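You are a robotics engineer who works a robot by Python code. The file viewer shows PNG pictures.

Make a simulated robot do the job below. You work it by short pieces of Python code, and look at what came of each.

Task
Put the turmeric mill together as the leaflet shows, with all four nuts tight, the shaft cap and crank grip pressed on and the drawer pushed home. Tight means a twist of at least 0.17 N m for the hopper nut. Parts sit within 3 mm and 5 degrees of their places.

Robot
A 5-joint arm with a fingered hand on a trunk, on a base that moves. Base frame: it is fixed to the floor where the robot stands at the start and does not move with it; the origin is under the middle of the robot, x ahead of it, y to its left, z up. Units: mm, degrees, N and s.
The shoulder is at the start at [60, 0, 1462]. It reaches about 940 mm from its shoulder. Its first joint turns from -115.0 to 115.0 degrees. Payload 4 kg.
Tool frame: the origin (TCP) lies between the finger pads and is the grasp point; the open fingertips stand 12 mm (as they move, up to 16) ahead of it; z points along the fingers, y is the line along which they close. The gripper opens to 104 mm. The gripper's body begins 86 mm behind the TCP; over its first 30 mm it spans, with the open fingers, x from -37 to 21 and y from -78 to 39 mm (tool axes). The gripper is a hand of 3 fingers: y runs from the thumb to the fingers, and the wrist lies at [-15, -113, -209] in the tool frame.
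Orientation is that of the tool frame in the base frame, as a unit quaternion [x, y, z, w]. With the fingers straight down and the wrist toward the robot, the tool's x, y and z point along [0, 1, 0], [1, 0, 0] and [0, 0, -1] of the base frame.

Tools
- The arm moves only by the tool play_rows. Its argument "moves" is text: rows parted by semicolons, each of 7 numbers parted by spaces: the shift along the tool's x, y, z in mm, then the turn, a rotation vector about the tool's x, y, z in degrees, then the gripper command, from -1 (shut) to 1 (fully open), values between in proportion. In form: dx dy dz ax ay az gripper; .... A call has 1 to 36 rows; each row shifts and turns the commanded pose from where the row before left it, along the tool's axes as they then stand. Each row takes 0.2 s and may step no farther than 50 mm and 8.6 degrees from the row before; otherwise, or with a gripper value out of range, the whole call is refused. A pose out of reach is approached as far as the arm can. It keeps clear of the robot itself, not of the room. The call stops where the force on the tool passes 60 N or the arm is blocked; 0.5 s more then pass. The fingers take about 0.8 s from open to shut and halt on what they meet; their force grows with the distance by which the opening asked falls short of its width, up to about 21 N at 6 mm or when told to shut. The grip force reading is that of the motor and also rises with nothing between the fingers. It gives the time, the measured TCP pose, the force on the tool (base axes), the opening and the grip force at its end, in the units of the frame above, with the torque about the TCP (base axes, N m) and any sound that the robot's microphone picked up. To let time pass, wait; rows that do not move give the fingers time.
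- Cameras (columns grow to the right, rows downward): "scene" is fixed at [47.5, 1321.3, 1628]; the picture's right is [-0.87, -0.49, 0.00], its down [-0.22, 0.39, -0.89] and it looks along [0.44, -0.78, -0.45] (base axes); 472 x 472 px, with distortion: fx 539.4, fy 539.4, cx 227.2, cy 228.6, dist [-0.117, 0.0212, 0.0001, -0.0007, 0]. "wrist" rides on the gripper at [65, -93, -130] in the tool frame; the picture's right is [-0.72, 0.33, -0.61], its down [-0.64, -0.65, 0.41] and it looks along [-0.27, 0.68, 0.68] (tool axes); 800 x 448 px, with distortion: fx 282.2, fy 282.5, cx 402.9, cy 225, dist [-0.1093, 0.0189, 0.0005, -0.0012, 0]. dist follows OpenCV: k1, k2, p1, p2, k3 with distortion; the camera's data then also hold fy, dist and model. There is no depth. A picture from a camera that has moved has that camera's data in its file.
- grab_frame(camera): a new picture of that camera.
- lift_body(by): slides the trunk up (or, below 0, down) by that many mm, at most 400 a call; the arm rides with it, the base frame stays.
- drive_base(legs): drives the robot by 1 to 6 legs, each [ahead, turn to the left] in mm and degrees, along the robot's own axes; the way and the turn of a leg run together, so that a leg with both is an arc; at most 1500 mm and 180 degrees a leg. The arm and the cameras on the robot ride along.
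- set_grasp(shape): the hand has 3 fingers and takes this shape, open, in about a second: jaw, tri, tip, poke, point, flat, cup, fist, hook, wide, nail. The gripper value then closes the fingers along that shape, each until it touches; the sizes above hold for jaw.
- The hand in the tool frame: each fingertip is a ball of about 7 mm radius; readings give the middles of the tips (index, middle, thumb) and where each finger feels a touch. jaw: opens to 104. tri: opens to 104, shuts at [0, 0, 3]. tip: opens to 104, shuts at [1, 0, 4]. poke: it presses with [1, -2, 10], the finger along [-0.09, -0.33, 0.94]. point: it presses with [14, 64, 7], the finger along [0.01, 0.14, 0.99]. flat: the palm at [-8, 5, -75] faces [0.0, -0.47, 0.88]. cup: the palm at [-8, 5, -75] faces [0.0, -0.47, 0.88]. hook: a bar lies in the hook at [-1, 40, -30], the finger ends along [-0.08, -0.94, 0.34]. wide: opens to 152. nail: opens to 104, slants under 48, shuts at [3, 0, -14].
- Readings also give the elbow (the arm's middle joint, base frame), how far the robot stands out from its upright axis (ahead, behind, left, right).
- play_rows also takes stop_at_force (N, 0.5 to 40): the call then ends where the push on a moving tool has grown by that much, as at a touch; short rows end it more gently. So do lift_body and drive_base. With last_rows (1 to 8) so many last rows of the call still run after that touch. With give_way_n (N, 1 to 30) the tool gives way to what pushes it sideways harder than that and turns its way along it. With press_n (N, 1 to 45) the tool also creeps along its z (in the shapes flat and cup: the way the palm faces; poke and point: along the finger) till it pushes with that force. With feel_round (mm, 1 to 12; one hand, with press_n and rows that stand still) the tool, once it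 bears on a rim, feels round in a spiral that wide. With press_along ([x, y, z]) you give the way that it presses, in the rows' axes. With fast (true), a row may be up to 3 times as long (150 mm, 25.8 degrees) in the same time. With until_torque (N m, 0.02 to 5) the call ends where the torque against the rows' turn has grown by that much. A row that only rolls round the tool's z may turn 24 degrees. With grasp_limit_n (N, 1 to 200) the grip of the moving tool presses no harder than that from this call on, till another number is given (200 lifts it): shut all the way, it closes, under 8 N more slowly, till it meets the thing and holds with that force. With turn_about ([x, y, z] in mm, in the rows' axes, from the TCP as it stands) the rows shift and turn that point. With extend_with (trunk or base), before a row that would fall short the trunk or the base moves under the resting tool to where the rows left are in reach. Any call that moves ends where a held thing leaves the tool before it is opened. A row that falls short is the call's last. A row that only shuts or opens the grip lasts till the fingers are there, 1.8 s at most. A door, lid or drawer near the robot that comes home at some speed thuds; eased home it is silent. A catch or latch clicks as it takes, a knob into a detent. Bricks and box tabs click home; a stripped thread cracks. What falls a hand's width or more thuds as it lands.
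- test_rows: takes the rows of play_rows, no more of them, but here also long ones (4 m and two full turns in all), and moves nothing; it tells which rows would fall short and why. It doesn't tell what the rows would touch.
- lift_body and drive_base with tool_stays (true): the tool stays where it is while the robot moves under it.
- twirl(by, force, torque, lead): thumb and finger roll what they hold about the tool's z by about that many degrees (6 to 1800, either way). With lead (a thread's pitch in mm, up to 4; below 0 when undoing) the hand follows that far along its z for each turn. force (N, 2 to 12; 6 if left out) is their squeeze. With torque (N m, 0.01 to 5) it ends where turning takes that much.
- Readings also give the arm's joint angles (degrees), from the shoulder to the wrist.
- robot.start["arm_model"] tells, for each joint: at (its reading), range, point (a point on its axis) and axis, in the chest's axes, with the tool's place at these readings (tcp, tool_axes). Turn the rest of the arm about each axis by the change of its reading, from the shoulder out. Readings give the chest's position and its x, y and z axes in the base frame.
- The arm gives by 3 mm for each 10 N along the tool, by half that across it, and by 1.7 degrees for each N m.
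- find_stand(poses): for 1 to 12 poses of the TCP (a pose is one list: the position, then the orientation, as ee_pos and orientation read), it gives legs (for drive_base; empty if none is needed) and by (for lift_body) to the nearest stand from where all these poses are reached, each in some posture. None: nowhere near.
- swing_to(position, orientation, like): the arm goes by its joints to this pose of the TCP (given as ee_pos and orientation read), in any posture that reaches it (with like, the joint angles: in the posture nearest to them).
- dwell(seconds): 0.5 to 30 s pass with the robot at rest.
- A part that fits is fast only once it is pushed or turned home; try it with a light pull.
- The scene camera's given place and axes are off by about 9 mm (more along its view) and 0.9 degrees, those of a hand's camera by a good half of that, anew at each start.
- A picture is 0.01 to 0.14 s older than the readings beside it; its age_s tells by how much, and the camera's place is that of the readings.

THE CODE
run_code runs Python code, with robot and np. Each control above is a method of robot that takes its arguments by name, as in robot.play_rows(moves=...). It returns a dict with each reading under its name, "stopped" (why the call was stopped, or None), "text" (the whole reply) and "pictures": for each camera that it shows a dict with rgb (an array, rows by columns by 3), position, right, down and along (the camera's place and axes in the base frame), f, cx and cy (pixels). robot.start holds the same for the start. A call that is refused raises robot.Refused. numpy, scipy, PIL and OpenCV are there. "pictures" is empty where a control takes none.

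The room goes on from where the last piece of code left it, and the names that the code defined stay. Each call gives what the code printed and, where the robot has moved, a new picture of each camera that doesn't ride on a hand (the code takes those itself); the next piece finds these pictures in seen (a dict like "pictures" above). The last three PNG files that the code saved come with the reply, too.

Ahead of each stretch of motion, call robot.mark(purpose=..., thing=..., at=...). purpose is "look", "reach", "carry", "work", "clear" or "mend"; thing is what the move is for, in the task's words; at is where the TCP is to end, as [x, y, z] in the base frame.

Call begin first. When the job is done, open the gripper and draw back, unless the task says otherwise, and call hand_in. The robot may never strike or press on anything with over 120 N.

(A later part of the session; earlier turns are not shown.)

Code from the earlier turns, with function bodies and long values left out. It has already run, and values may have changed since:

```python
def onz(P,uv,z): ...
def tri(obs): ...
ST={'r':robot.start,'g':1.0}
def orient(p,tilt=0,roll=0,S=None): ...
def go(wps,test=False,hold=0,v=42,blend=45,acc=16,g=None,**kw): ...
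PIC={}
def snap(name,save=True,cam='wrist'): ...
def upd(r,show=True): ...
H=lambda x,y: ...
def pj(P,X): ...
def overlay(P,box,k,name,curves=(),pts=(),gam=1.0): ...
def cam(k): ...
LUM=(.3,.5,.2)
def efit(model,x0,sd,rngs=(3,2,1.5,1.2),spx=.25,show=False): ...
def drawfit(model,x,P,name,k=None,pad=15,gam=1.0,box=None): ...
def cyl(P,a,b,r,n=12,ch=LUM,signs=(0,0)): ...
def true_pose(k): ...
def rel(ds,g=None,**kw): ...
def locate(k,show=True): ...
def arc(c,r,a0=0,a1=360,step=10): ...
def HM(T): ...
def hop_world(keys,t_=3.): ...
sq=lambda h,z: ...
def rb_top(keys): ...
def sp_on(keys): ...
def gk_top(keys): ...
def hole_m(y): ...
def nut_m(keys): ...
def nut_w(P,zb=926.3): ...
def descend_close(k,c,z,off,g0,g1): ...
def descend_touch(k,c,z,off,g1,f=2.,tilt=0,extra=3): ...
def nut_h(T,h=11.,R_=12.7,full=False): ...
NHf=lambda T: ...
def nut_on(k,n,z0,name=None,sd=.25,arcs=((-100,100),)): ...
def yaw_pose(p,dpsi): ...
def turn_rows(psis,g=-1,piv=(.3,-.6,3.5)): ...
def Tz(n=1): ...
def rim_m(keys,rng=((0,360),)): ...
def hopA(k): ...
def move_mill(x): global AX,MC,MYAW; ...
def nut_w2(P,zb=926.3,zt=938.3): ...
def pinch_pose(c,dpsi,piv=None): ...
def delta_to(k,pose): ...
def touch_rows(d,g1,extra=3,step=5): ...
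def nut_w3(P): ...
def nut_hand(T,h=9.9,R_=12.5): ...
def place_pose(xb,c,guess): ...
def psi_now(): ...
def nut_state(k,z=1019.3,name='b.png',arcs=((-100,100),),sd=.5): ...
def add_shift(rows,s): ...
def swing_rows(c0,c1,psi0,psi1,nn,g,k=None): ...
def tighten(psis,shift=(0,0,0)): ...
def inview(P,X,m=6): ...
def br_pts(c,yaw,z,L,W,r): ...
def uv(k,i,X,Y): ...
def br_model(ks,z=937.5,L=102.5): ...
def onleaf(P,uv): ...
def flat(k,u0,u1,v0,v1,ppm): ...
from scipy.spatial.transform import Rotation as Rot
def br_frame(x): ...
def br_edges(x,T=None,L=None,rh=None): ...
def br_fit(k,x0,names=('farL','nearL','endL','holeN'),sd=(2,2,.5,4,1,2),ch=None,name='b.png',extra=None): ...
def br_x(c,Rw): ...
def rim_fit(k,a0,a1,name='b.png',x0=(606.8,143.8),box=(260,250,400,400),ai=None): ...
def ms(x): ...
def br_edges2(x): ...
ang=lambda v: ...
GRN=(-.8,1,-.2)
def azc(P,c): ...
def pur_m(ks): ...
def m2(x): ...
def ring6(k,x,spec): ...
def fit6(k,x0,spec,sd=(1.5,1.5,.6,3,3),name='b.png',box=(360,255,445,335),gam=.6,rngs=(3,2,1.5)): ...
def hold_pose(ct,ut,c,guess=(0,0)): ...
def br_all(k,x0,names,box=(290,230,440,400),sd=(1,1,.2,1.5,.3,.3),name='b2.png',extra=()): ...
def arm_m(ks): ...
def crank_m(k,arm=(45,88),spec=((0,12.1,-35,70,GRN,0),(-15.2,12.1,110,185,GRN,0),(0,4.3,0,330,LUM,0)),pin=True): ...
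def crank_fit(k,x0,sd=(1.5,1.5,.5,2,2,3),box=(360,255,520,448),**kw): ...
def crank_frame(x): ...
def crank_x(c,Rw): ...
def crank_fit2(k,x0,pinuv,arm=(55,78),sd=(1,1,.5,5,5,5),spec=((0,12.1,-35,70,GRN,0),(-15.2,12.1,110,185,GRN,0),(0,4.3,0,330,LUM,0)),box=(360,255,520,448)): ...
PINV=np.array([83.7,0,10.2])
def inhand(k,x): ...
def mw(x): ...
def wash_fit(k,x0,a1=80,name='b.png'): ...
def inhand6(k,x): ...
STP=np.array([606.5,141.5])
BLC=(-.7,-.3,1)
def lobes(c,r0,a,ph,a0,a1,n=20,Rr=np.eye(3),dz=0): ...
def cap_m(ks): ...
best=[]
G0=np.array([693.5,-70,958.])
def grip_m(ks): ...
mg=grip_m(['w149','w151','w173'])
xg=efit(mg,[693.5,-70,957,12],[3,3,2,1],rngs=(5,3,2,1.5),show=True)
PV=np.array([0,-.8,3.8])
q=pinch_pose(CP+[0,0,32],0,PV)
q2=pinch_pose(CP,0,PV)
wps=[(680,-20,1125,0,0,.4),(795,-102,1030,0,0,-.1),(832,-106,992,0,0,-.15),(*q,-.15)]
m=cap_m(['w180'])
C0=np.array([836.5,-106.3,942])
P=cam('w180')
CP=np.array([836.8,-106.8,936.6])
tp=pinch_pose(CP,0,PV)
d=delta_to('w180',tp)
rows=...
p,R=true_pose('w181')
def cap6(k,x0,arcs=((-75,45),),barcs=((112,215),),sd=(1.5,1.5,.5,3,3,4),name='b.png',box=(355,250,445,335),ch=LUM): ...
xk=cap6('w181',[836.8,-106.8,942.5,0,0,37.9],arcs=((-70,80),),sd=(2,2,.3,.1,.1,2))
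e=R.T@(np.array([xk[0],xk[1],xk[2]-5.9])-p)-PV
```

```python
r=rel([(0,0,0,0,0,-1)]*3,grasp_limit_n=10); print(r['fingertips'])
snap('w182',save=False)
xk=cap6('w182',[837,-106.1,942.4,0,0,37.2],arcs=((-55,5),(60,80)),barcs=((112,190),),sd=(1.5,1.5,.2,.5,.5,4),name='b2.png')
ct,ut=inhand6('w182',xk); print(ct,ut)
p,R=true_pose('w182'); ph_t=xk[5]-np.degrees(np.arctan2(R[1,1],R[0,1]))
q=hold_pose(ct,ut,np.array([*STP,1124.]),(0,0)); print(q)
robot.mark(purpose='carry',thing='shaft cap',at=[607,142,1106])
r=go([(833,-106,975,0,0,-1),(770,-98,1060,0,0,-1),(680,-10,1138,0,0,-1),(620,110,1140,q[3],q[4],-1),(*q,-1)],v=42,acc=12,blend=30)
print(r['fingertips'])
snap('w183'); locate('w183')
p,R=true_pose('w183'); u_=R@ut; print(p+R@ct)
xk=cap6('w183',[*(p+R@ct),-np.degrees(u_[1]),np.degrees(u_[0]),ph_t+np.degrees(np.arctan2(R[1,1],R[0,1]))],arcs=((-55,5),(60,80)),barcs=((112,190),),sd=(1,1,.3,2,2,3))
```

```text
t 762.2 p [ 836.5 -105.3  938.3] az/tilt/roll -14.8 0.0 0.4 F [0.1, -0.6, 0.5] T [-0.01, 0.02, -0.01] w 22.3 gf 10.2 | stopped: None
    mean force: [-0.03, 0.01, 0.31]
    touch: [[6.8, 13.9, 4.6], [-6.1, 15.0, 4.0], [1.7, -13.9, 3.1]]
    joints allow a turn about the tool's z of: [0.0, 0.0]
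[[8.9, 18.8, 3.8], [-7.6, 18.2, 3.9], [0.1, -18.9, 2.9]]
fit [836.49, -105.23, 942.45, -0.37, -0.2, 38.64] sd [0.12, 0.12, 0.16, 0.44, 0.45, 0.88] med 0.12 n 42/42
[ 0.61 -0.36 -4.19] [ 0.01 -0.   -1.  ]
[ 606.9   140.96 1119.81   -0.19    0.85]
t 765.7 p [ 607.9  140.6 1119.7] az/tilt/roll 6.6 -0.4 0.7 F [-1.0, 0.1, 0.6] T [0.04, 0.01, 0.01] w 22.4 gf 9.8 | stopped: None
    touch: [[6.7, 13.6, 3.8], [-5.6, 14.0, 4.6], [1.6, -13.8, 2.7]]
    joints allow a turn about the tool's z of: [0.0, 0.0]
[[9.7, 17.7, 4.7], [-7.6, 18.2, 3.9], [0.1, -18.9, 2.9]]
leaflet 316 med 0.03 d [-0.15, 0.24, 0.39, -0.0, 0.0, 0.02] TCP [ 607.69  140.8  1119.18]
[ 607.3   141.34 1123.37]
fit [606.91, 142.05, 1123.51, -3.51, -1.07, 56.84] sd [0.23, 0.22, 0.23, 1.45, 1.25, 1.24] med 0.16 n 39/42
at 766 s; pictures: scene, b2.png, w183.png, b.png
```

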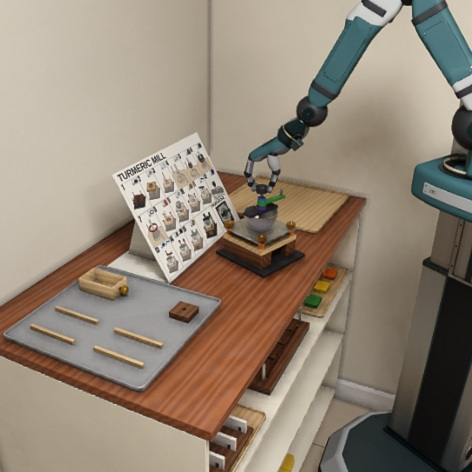

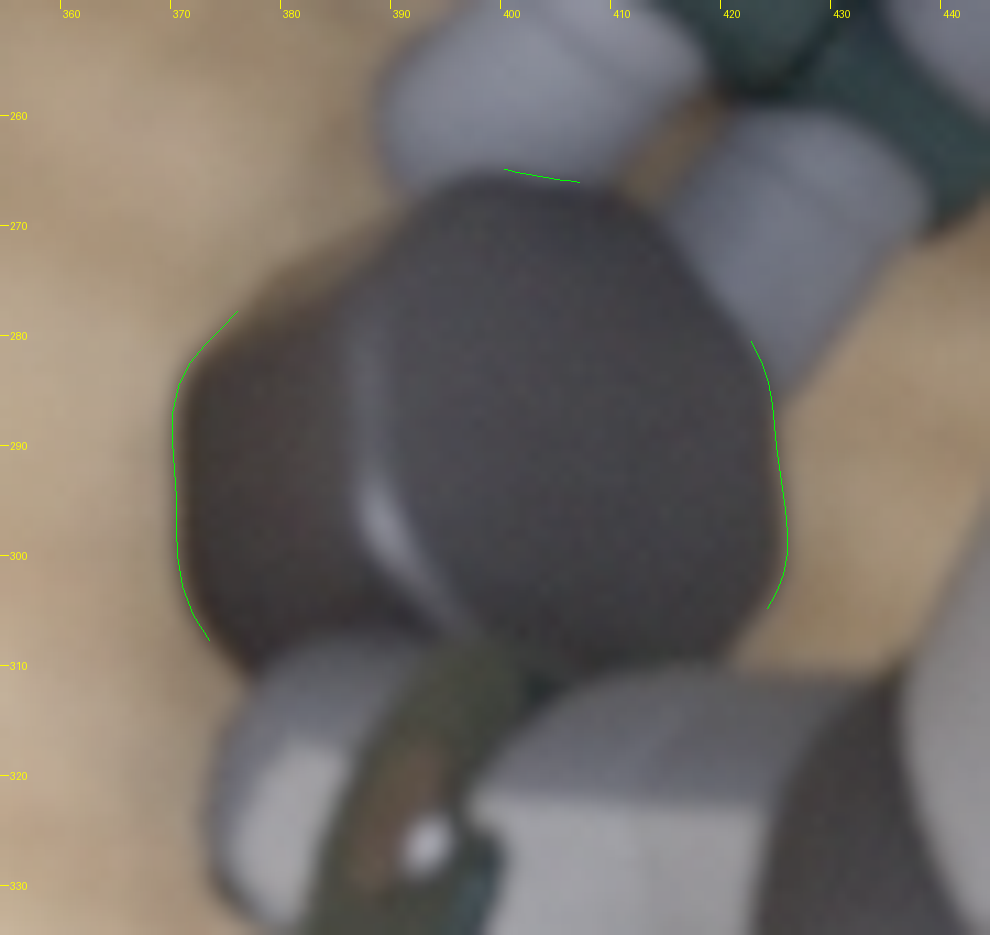

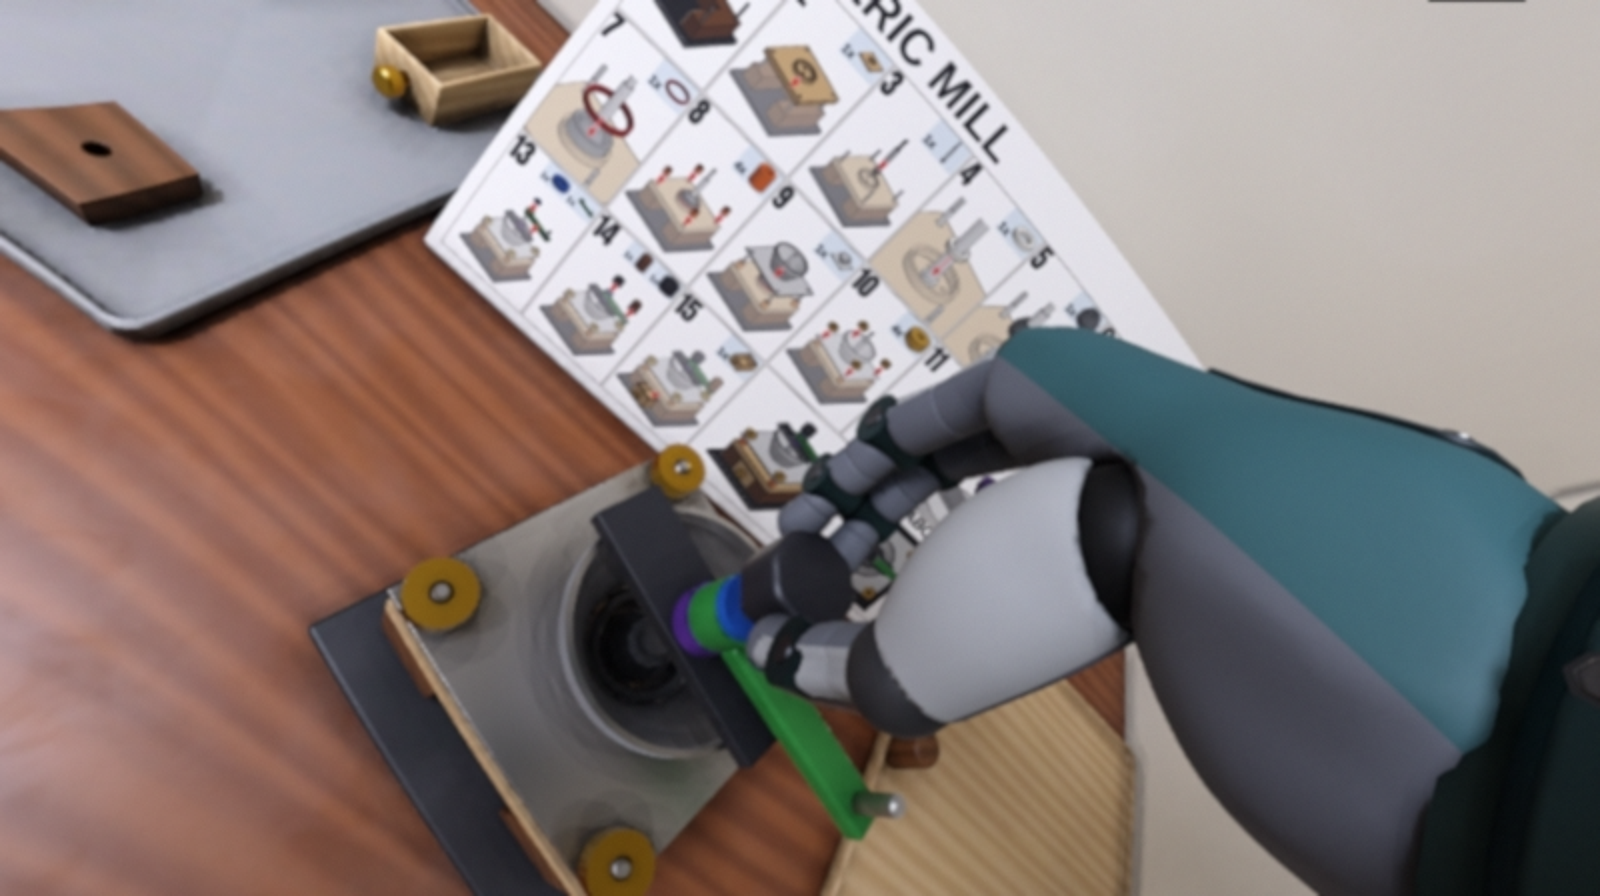

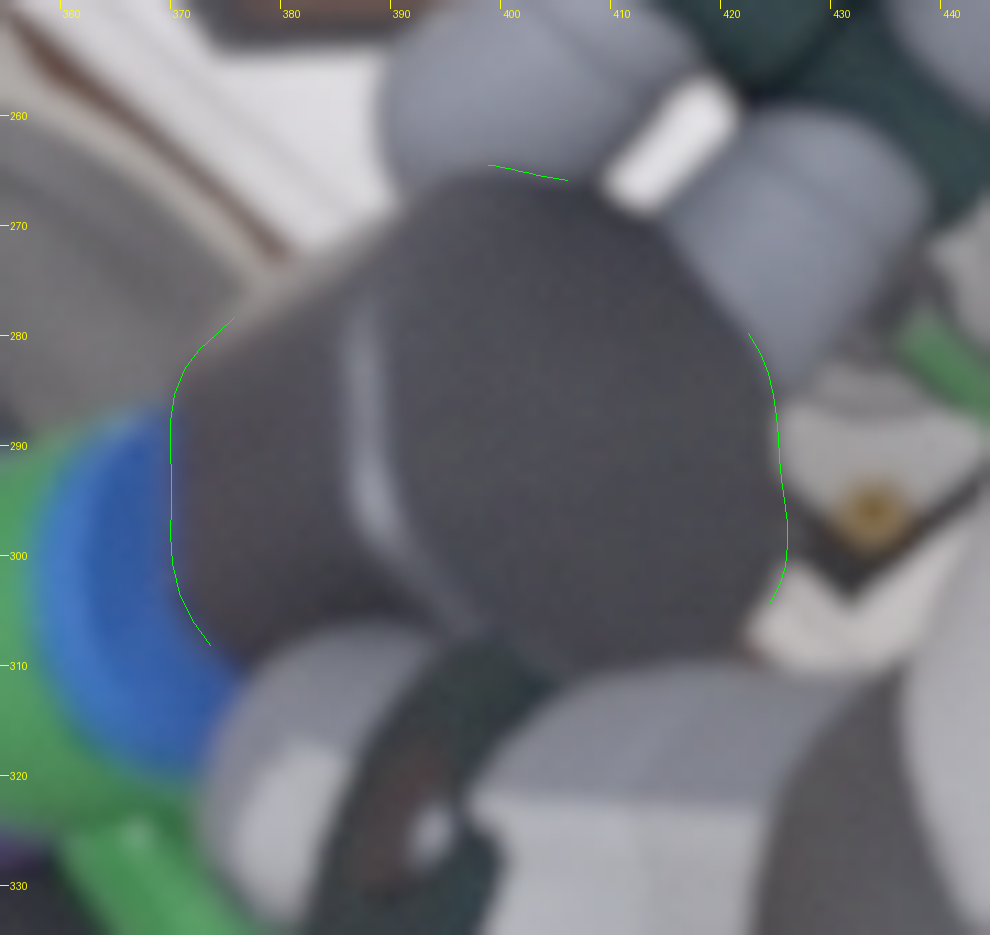

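```python
xw=fit6('w183',[606.3,141.5,1091.5,2,0],[(-4,11.2,120,235,BLC,0)],sd=(1,1,.3,.3,.3),name=None)
st=np.array([606.4,141.5])*.5+.5*np.array([xw[0],xw[1]]); cb=np.array([607.25,141.25]); dd=st-cb; print(dd)
robot.mark(purpose='work',thing='shaft cap',at=[607,141,1103])
r=rel([(dd[0]*.6,dd[1]*.6,-1.5,0,0),(dd[0]*.4,dd[1]*.4,-2,0,0)]+[(0,0,-1,0,0)]*13,stop_at_force=4)
snap('w184',save=False); locate('w184')
p,R=true_pose('w184'); u_=R@ut; print(p+R@ct)
xk=cap6('w184',[*(p+R@ct),-np.degrees(u_[1]),np.degrees(u_[0]),xk[5]],arcs=((-55,5),(60,80)),barcs=((112,190),),sd=(1,1,.5,1.5,1.5,3),box=(345,250,445,335))
```

```text
fit [606.42, 141.48, 1091.49, 1.99, -0.02] sd [0.17, 0.12, 0.29, 0.3, 0.3] med 0.01 n 13/13
[-0.84  0.24]
t 769.0 p [ 607.   140.3 1106.6] az/tilt/roll 6.6 -0.2 0.7 F [0.2, 0.9, 1.1] T [0.01, 0.0, 0.01] w 20.4 gf 10.4 | stopped: stopped in row 14: the force on the tool changed by as much as was asked; the commanded pose now lies on the row's line, as far along as the tool got
    touch: [[5.2, 13.7, 3.7], [-6.9, 13.6, 4.0], [0.9, -14.1, 2.8]]
    joints allow a turn about the tool's z of: [0.0, 0.0]
    stopped in row 14: the force on the tool changed by as much as was asked; the commanded pose now lies on the row's line, as far along as the tool got
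leaflet 302 med 0.03 d [0.0, 0.63, 0.35, 0.02, 0.03, 0.03] TCP [ 607.02  141.   1106.53]
[ 606.63  141.53 1110.73]
fit [606.44, 141.54, 1110.45, -1.07, -0.81, 56.47] sd [0.24, 0.17, 0.3, 1.22, 0.97, 1.11] med 0.10 n 37/42
at 769 s; pictures: scene, b.png
```

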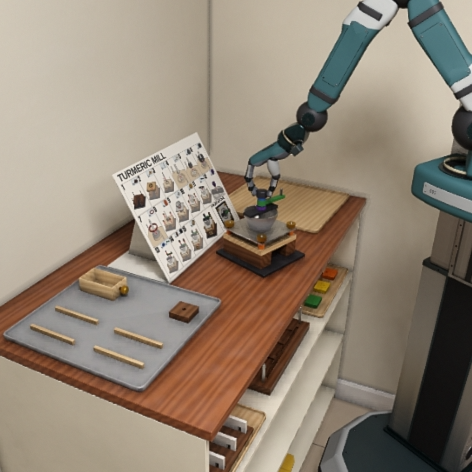

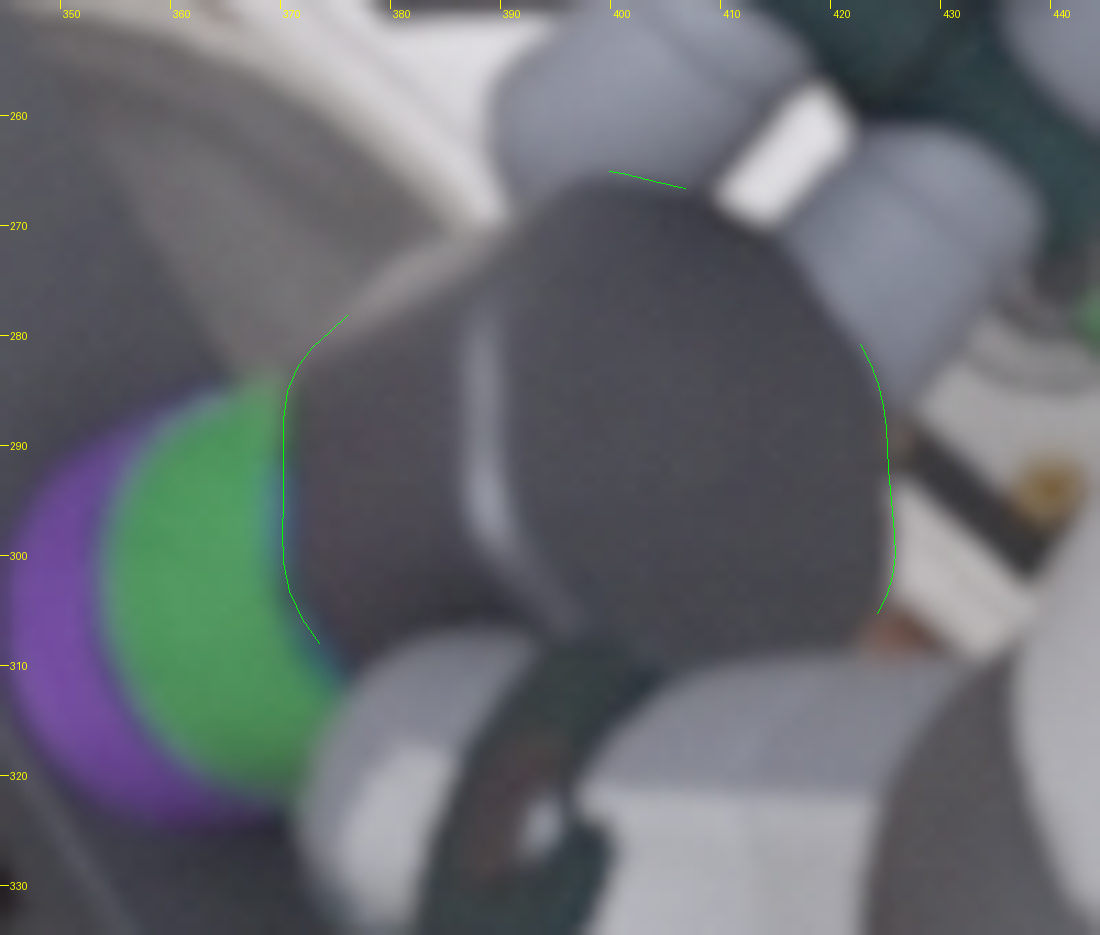

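```python
r=rel([(0,0,0,0,0,-1)]+[(0,0,-1,0,0)]*9,stop_at_force=15,grasp_limit_n=16); print(r['fingertips']); print(r['text'][-300:])
snap('w185',save=False); locate('w185')
p,R=true_pose('w185'); u_=R@ut; print(p+R@ct)
xk=cap6('w185',[606.45,141.55,1109,-.5,-.5,xk[5]],arcs=((-55,5),(60,80)),barcs=((112,190),),sd=(.3,.3,3,1,1,3),box=(345,250,445,335))
```

```text
t 771.2 p [ 607.7  141.7 1103.3] az/tilt/roll 6.5 0.1 0.7 F [0.0, 1.5, 16.1] T [0.02, 0.01, 0.01] w 21.0 gf 16.0 | stopped: None
    touch: [[6.7, 14.2, 3.0], [-7.0, 13.6, 4.1], [-0.4, -14.1, 3.3]]
    joints allow a turn about the tool's z of: [0.0, 0.0]
    heard: snap
[[8.5, 15.7, 3.1], [-10.0, 16.2, 4.3], [0.1, -18.9, 2.9]]
about the tool's z of: [0.0, 0.0]
trunk travel left (down, up): [-856.0, 134.0]
robot x, y, heading: [99.9, 14.5, 65.8]
stands out: [362.0, 286.0, 326.0, 471.0]
chest position: [96.9, 15.8, 1344.3]
chest axes: [[0.4068, 0.9135, 0.0005], [-0.9135, 0.4068, -0.0009], [-0.001, -0.0001, 1.0]]
heard: snap
leaflet 301 med 0.03 d [-0.13, -0.0, -0.04, 0.01, 0.0, 0.02] TCP [ 607.75  141.51 1103.63]
[ 607.32  142.05 1107.82]
fit [606.46, 141.79, 1109.69, -0.32, -1.79, 55.08] sd [0.21, 0.12, 0.27, 0.85, 0.8, 1.19] med 0.17 n 38/42
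at 771 s; pictures: scene, b.png
```

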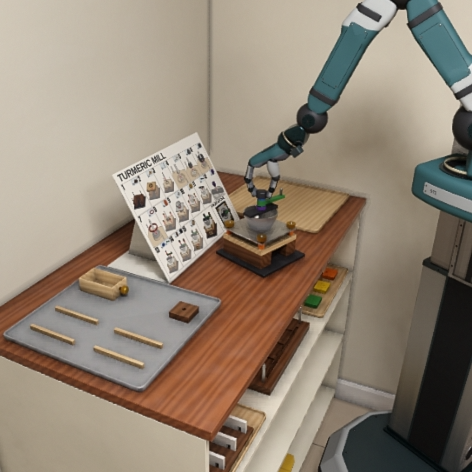

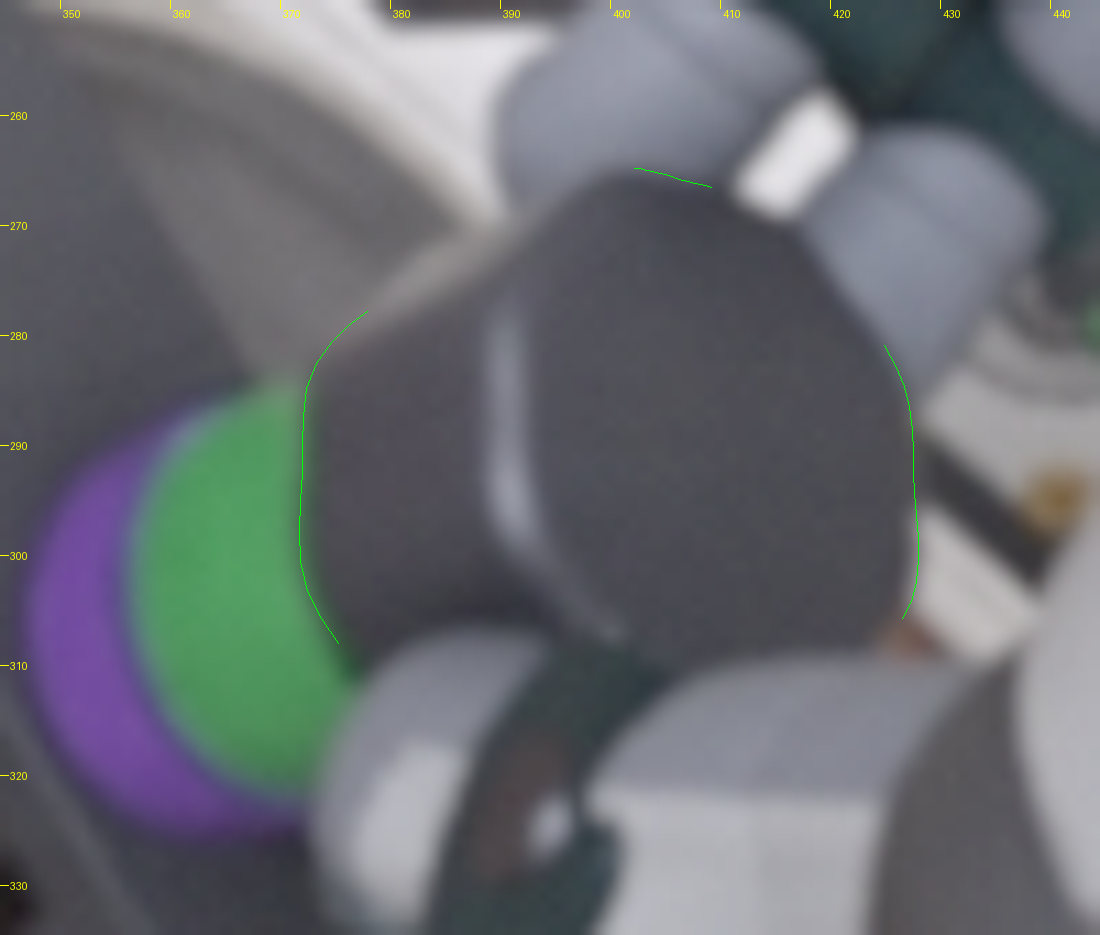

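```python
r=rel([(0,0,2,0,0),(0,0,2,0,0),(0,0,2,0,0),(0,0,1,0,0)]+[(0,0,0)]*2,grasp_limit_n=10)
r=rel([(0,0,.8,0,0),(0,0,.8,0,0)]+[(0,0,0)]*3,stop_at_force=4)
snap('w186',save=False); locate('w186')
xk2=cap6('w186',[606.45,141.7,1110,-.5,-.5,xk[5]],arcs=((-55,5),(60,80)),barcs=((112,190),),sd=(.3,.3,3,1,1,3),box=(345,250,445,335))
for k in ['w184','w185','w186']:
    xh=fit6(k,[606.4,141.8,1086.5,2,0],[(-15.2,12.1,120,225,GRN,0)],sd=(.05,.05,3,.05,.05),name=None)
```

```text
t 772.7 p [ 606.6  140.7 1105.7] az/tilt/roll 6.6 -0.2 0.7 F [0.7, -0.3, 2.7] T [0.01, -0.04, -0.02] w 20.2 gf 10.6 | stopped: None
    mean force: [0.4, 0.39, 2.84]
    touch: [[6.0, 13.8, 4.6], [-6.1, 12.9, 2.5], [0.2, -13.7, 2.9]]
    joints allow a turn about the tool's z of: [0.0, 0.0]
t 773.9 p [ 606.6  140.8 1106. ] az/tilt/roll 6.6 -0.4 0.7 F [-0.2, -0.1, 0.8] T [0.01, 0.0, -0.02] w 20.3 gf 10.2 | stopped: None
    mean force: [0.42, -0.02, 0.01]
    touch: [[6.1, 14.5, 4.3], [-7.8, 12.9, 4.0], [0.4, -13.3, 3.5]]
    joints allow a turn about the tool's z of: [0.0, 0.0]
leaflet 302 med 0.03 d [-0.26, -0.18, 0.07, 0.02, 0.01, 0.0] TCP [ 607.19  141.13 1105.52]
fit [606.33, 141.46, 1109.43, -1.3, -0.56, 56.99] sd [0.19, 0.13, 0.26, 0.83, 0.76, 0.98] med 0.11 n 40/42
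fit [606.39, 141.78, 1087.25, 2.0, 0.0] sd [0.05, 0.05, 0.15, 0.05, 0.05] med 0.19 n 13/13
fit [606.4, 141.79, 1087.84, 2.0, 0.0] sd [0.05, 0.05, 0.14, 0.05, 0.05] med 0.12 n 13/13
fit [606.38, 141.76, 1087.47, 1.99, 0.0] sd [0.05, 0.05, 0.15, 0.05, 0.05] med 0.30 n 13/13
at 774 s; pictures: scene, b.png
```

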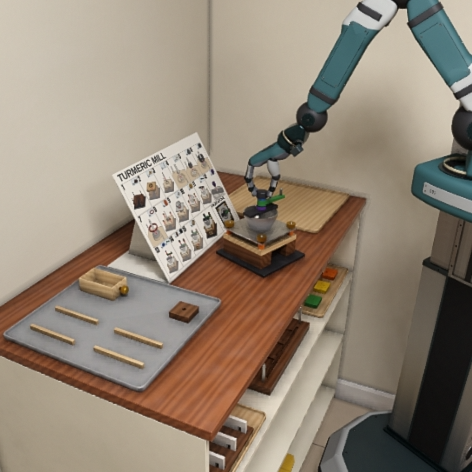

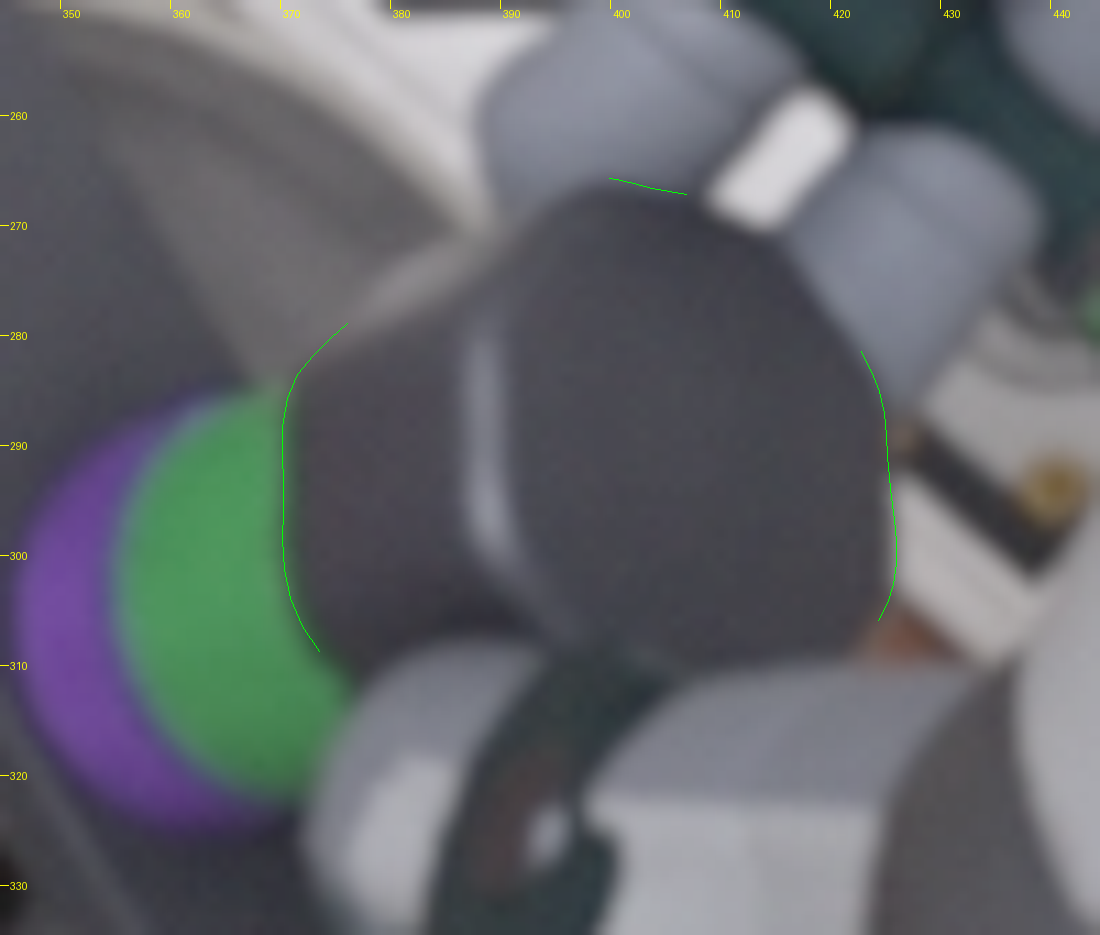

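```python
r=rel([(0,0,.8,0,0)]*3+[(0,0,0)]*4,stop_at_force=3.5)
snap('w187',save=False); locate('w187')
xk3=cap6('w187',[606.35,141.5,1111,-1,-.5,xk2[5]],arcs=((-55,5),(60,80)),barcs=((112,190),),sd=(.3,.3,3,1,1,3),box=(345,250,445,335))
xh=fit6('w187',[606.4,141.8,1087.5,2,0],[(-15.2,12.1,120,225,GRN,0)],sd=(.05,.05,3,.05,.05),name=None)
```

```text
t 775.5 p [ 607.4  141.2 1106.9] az/tilt/roll 6.6 -0.4 0.7 F [0.6, -0.3, -1.5] T [0.02, -0.01, 0.0] w 20.0 gf 10.2 | stopped: None
    mean force: [0.09, -0.38, -2.34]
    touch: [[7.3, 13.4, 4.0], [-6.0, 12.8, 4.0], [1.2, -13.8, 4.1]]
    joints allow a turn about the tool's z of: [0.0, 0.0]
leaflet 302 med 0.03 d [0.14, -0.4, 0.46, 0.01, -0.0, 0.0] TCP [ 607.42  141.06 1106.86]
fit [606.56, 141.7, 1110.14, -1.11, -1.4, 59.44] sd [0.18, 0.12, 0.27, 0.81, 0.8, 1.01] med 0.14 n 41/42
fit [606.39, 141.79, 1088.28, 2.0, 0.0] sd [0.05, 0.05, 0.14, 0.05, 0.05] med 0.12 n 13/13
at 776 s; pictures: scene, b.png
```

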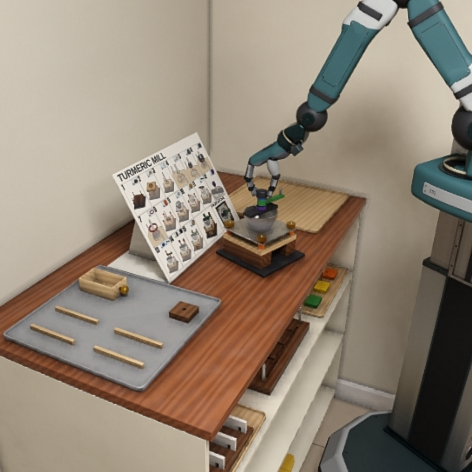

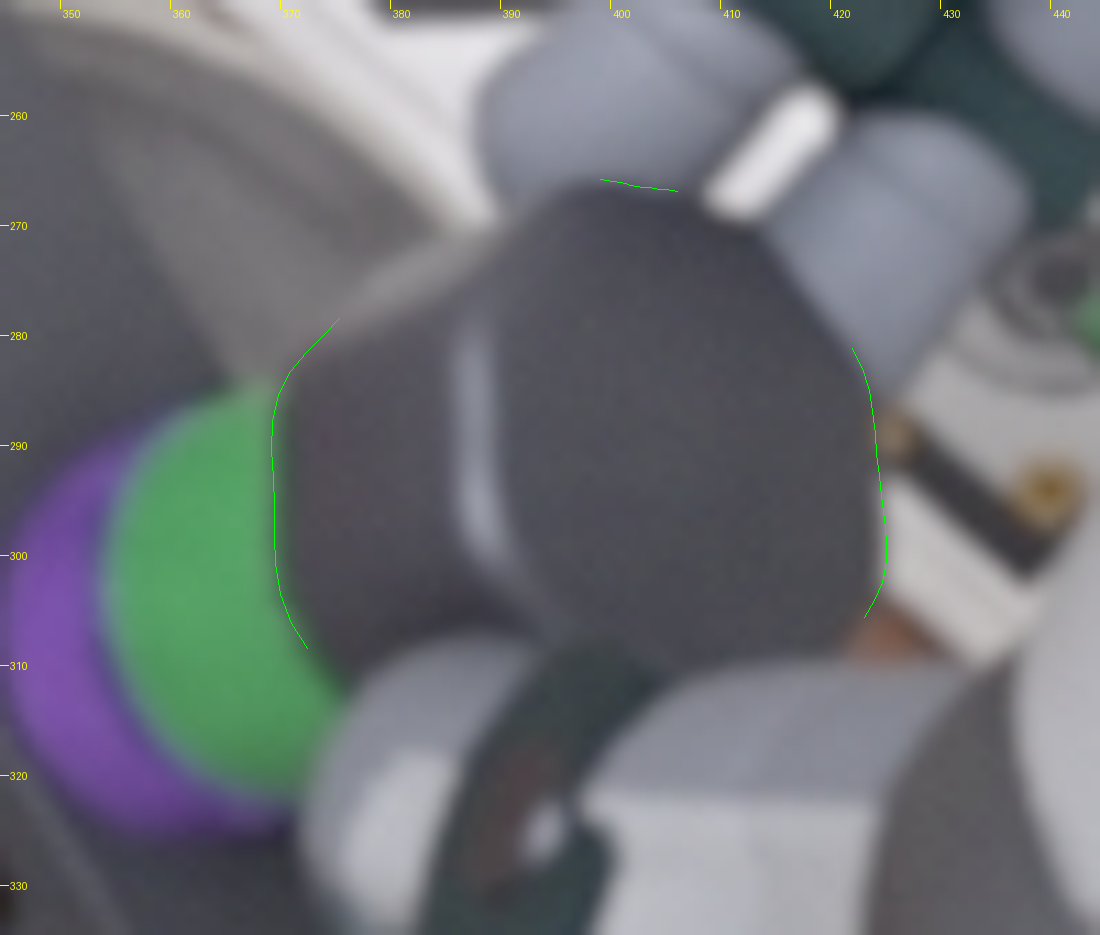

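```python
robot.mark(purpose='clear',thing='shaft cap',at=[626,105,1140])
r=rel([(0,0,-1.5,0,0,-1),(0,0,-1.5,0,0,-1),(0,0,0,0,0,-.25),(0,0,3,0,0,-.2),(0,0,12,0,0,-.2),(3,-6,14,0,0,-.2),(7,-14,6,0,0,-.2),(9,-18,2,0,0,-.2)])
snap('w188'); locate('w188')
xc=crank_fit2('w188',[606.3,141.8,1086.8,1.9,0,254.7],None,sd=(.7,.7,.5,2,2,3),arm=(24,70),spec=((-15.2,12.1,120,240,GRN,0),),box=(250,255,420,448))
c,Rc=crank_frame(xc); print('pin',c+Rc@PINV,pj(cam('w188'),c+Rc@PINV))
```

```text
t 778.4 p [ 626.7  104.1 1141.8] az/tilt/roll 2.2 -0.2 0.7 F [0.8, -0.6, -0.9] T [0.03, -0.03, 0.01] w 40.3 gf 0.1 | stopped: None
    joints allow a turn about the tool's z of: [0.0, 0.0]
leaflet 354 med 0.03 d [-0.48, -0.39, 0.49, 0.11, 0.05, -0.07] TCP [ 626.01  104.06 1141.64]
fit [605.89, 141.78, 1086.58, 1.79, -0.11, 256.35] sd [0.35, 0.25, 0.45, 1.14, 1.51, 0.38] med 0.14 n 40/41
pin [ 586.12   60.17 1094.19] [385.78 395.66]
at 778 s; pictures: scene, w188.png, b.png
```

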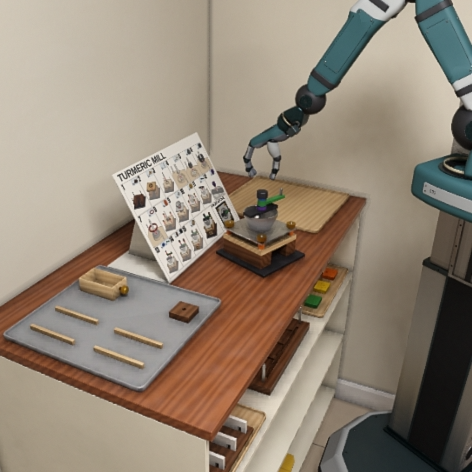

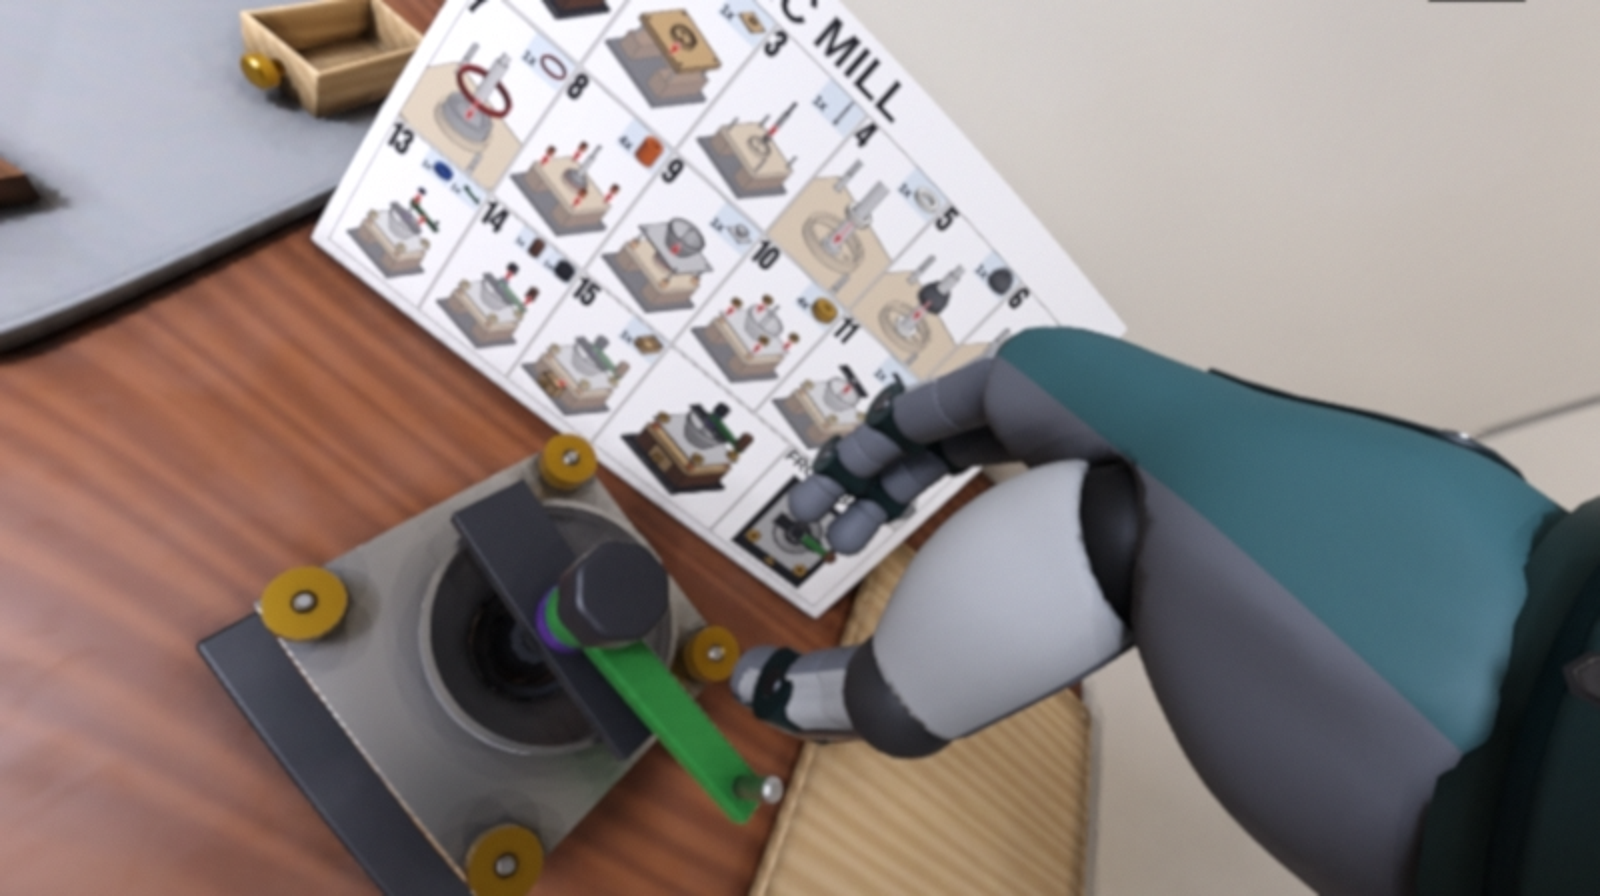

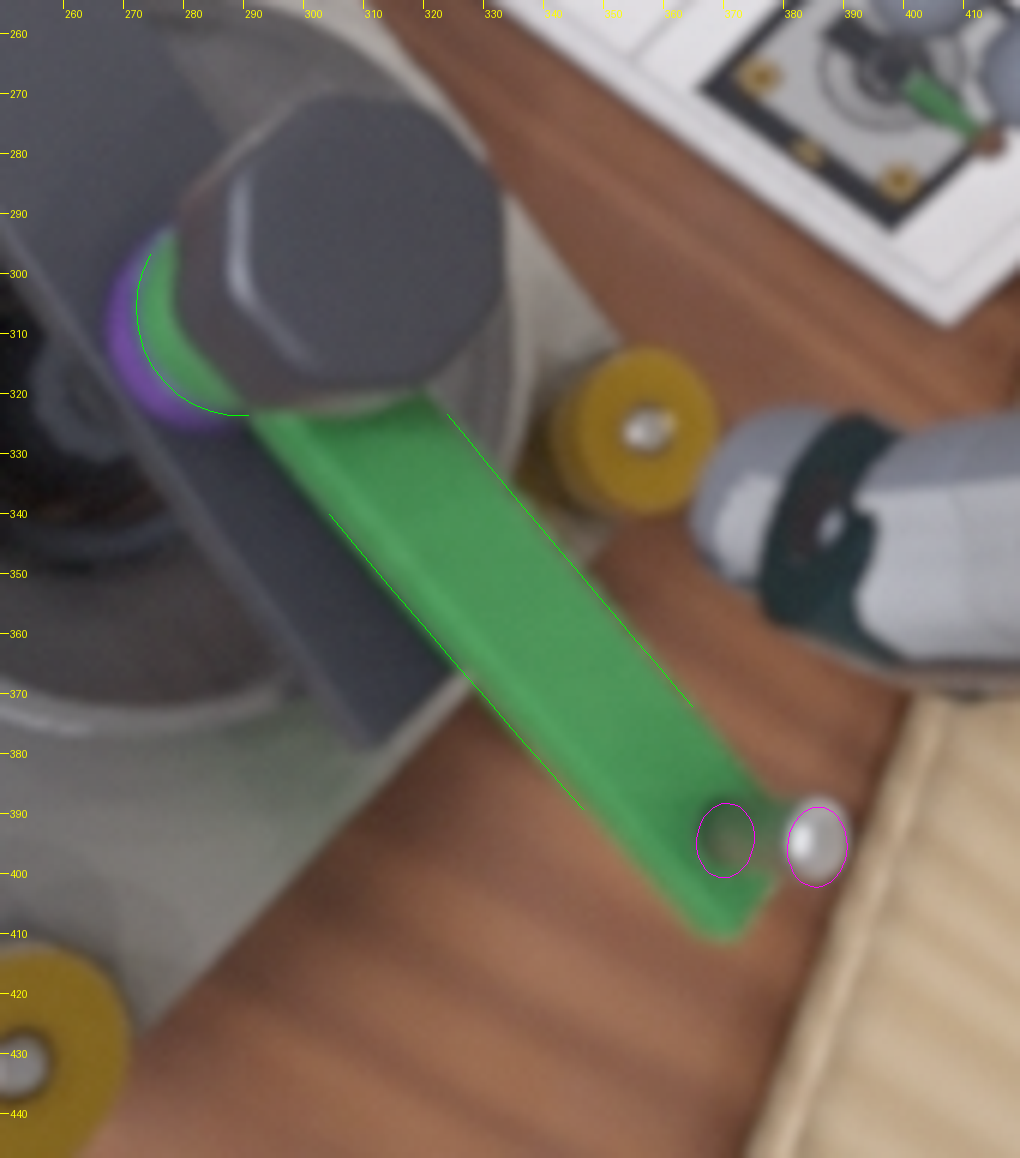

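```python
GR=np.array([693.6,-70.5,951.]); PV=np.array([0,-1.0,3.8]); DPS=-12
q=pinch_pose(GR+[0,0,36],DPS,PV); q2=pinch_pose(GR,DPS,PV); print(q)
Rq=orient(q2[:3],q2[3],q2[4]); print('camera',q2[:3]+Rq@[68,-101,-138])
robot.mark(purpose='reach',thing='crank grip',at=list(np.round(q2[:3])))
wps=[(668,-10,1125,q[3]/2,q[4]/2,-.2),(692,-67,1030,q[3],q[4],-.22),(*q,-.24)]
r=go(wps,v=42,acc=14)
snap('w189'); locate('w189')
def grip6(k,x0,arcs=((-70,70),),sides=(0,1),barcs=((125,235),),sd=(1.5,1.5,.5,3,3),name='b.png',box=(335,250,445,345),ch=LUM,zs=(-26,-6)):
    P=cam(k)
    def m(x):
        c=np.array(x[:3]); Rr=Rot.from_euler('xy',x[3:5],degrees=True).as_matrix(); u=Rr[:,2]; a_=azc(P,c)
        o=[(P,arc([0,0,0],12.45,a_+a0,a_+a1,(a1-a0)/12)@Rr.T+c,0,ch) for a0,a1 in arcs]+[(P,arc([0,0,-31],12.45,a_+a0,a_+a1,(a1-a0)/12)@Rr.T+c,0,ch) for a0,a1 in barcs]
        cy=cyl(P,c+u*zs[0],c+u*zs[1],12.8,ch=ch); return o+[cy[i] for i in sides]
    x=efit(m,x0,list(sd),rngs=(3,2,1.5),show=True)
    if name: overlay(PIC[k],box,10,name,[pj(P,X) for _,X,_,_ in m(x)],gam=.6)
    return x
xg=grip6('w189',[693.6,-70.5,958.5,0,0],sd=(2,2,.3,.1,.1),sides=(),barcs=((115,190),),arcs=((-50,80),))
```

```text
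[694.23 -71.46 990.76   0.84  14.09]
camera [ 625.97   16.38 1101.36]
t 780.7 p [694.7 -73.3 993.1] az/tilt/roll -16.4 0.8 13.7 F [-0.2, 0.0, 0.5] T [0.02, 0.04, -0.01] w 38.9 gf 0.0 | stopped: None
    joints allow a turn about the tool's z of: [0.0, 0.0]
leaflet 50 med 0.09 d [-0.62, -0.36, 0.33, 0.03, 0.0, -0.01] TCP [692.68 -73.63 992.2 ]
fit [694.11, -71.34, 958.3, -0.04, -0.0] sd [0.14, 0.16, 0.28, 0.1, 0.1] med 0.31 n 23/26
at 781 s; pictures: scene, w189.png, b.png
```

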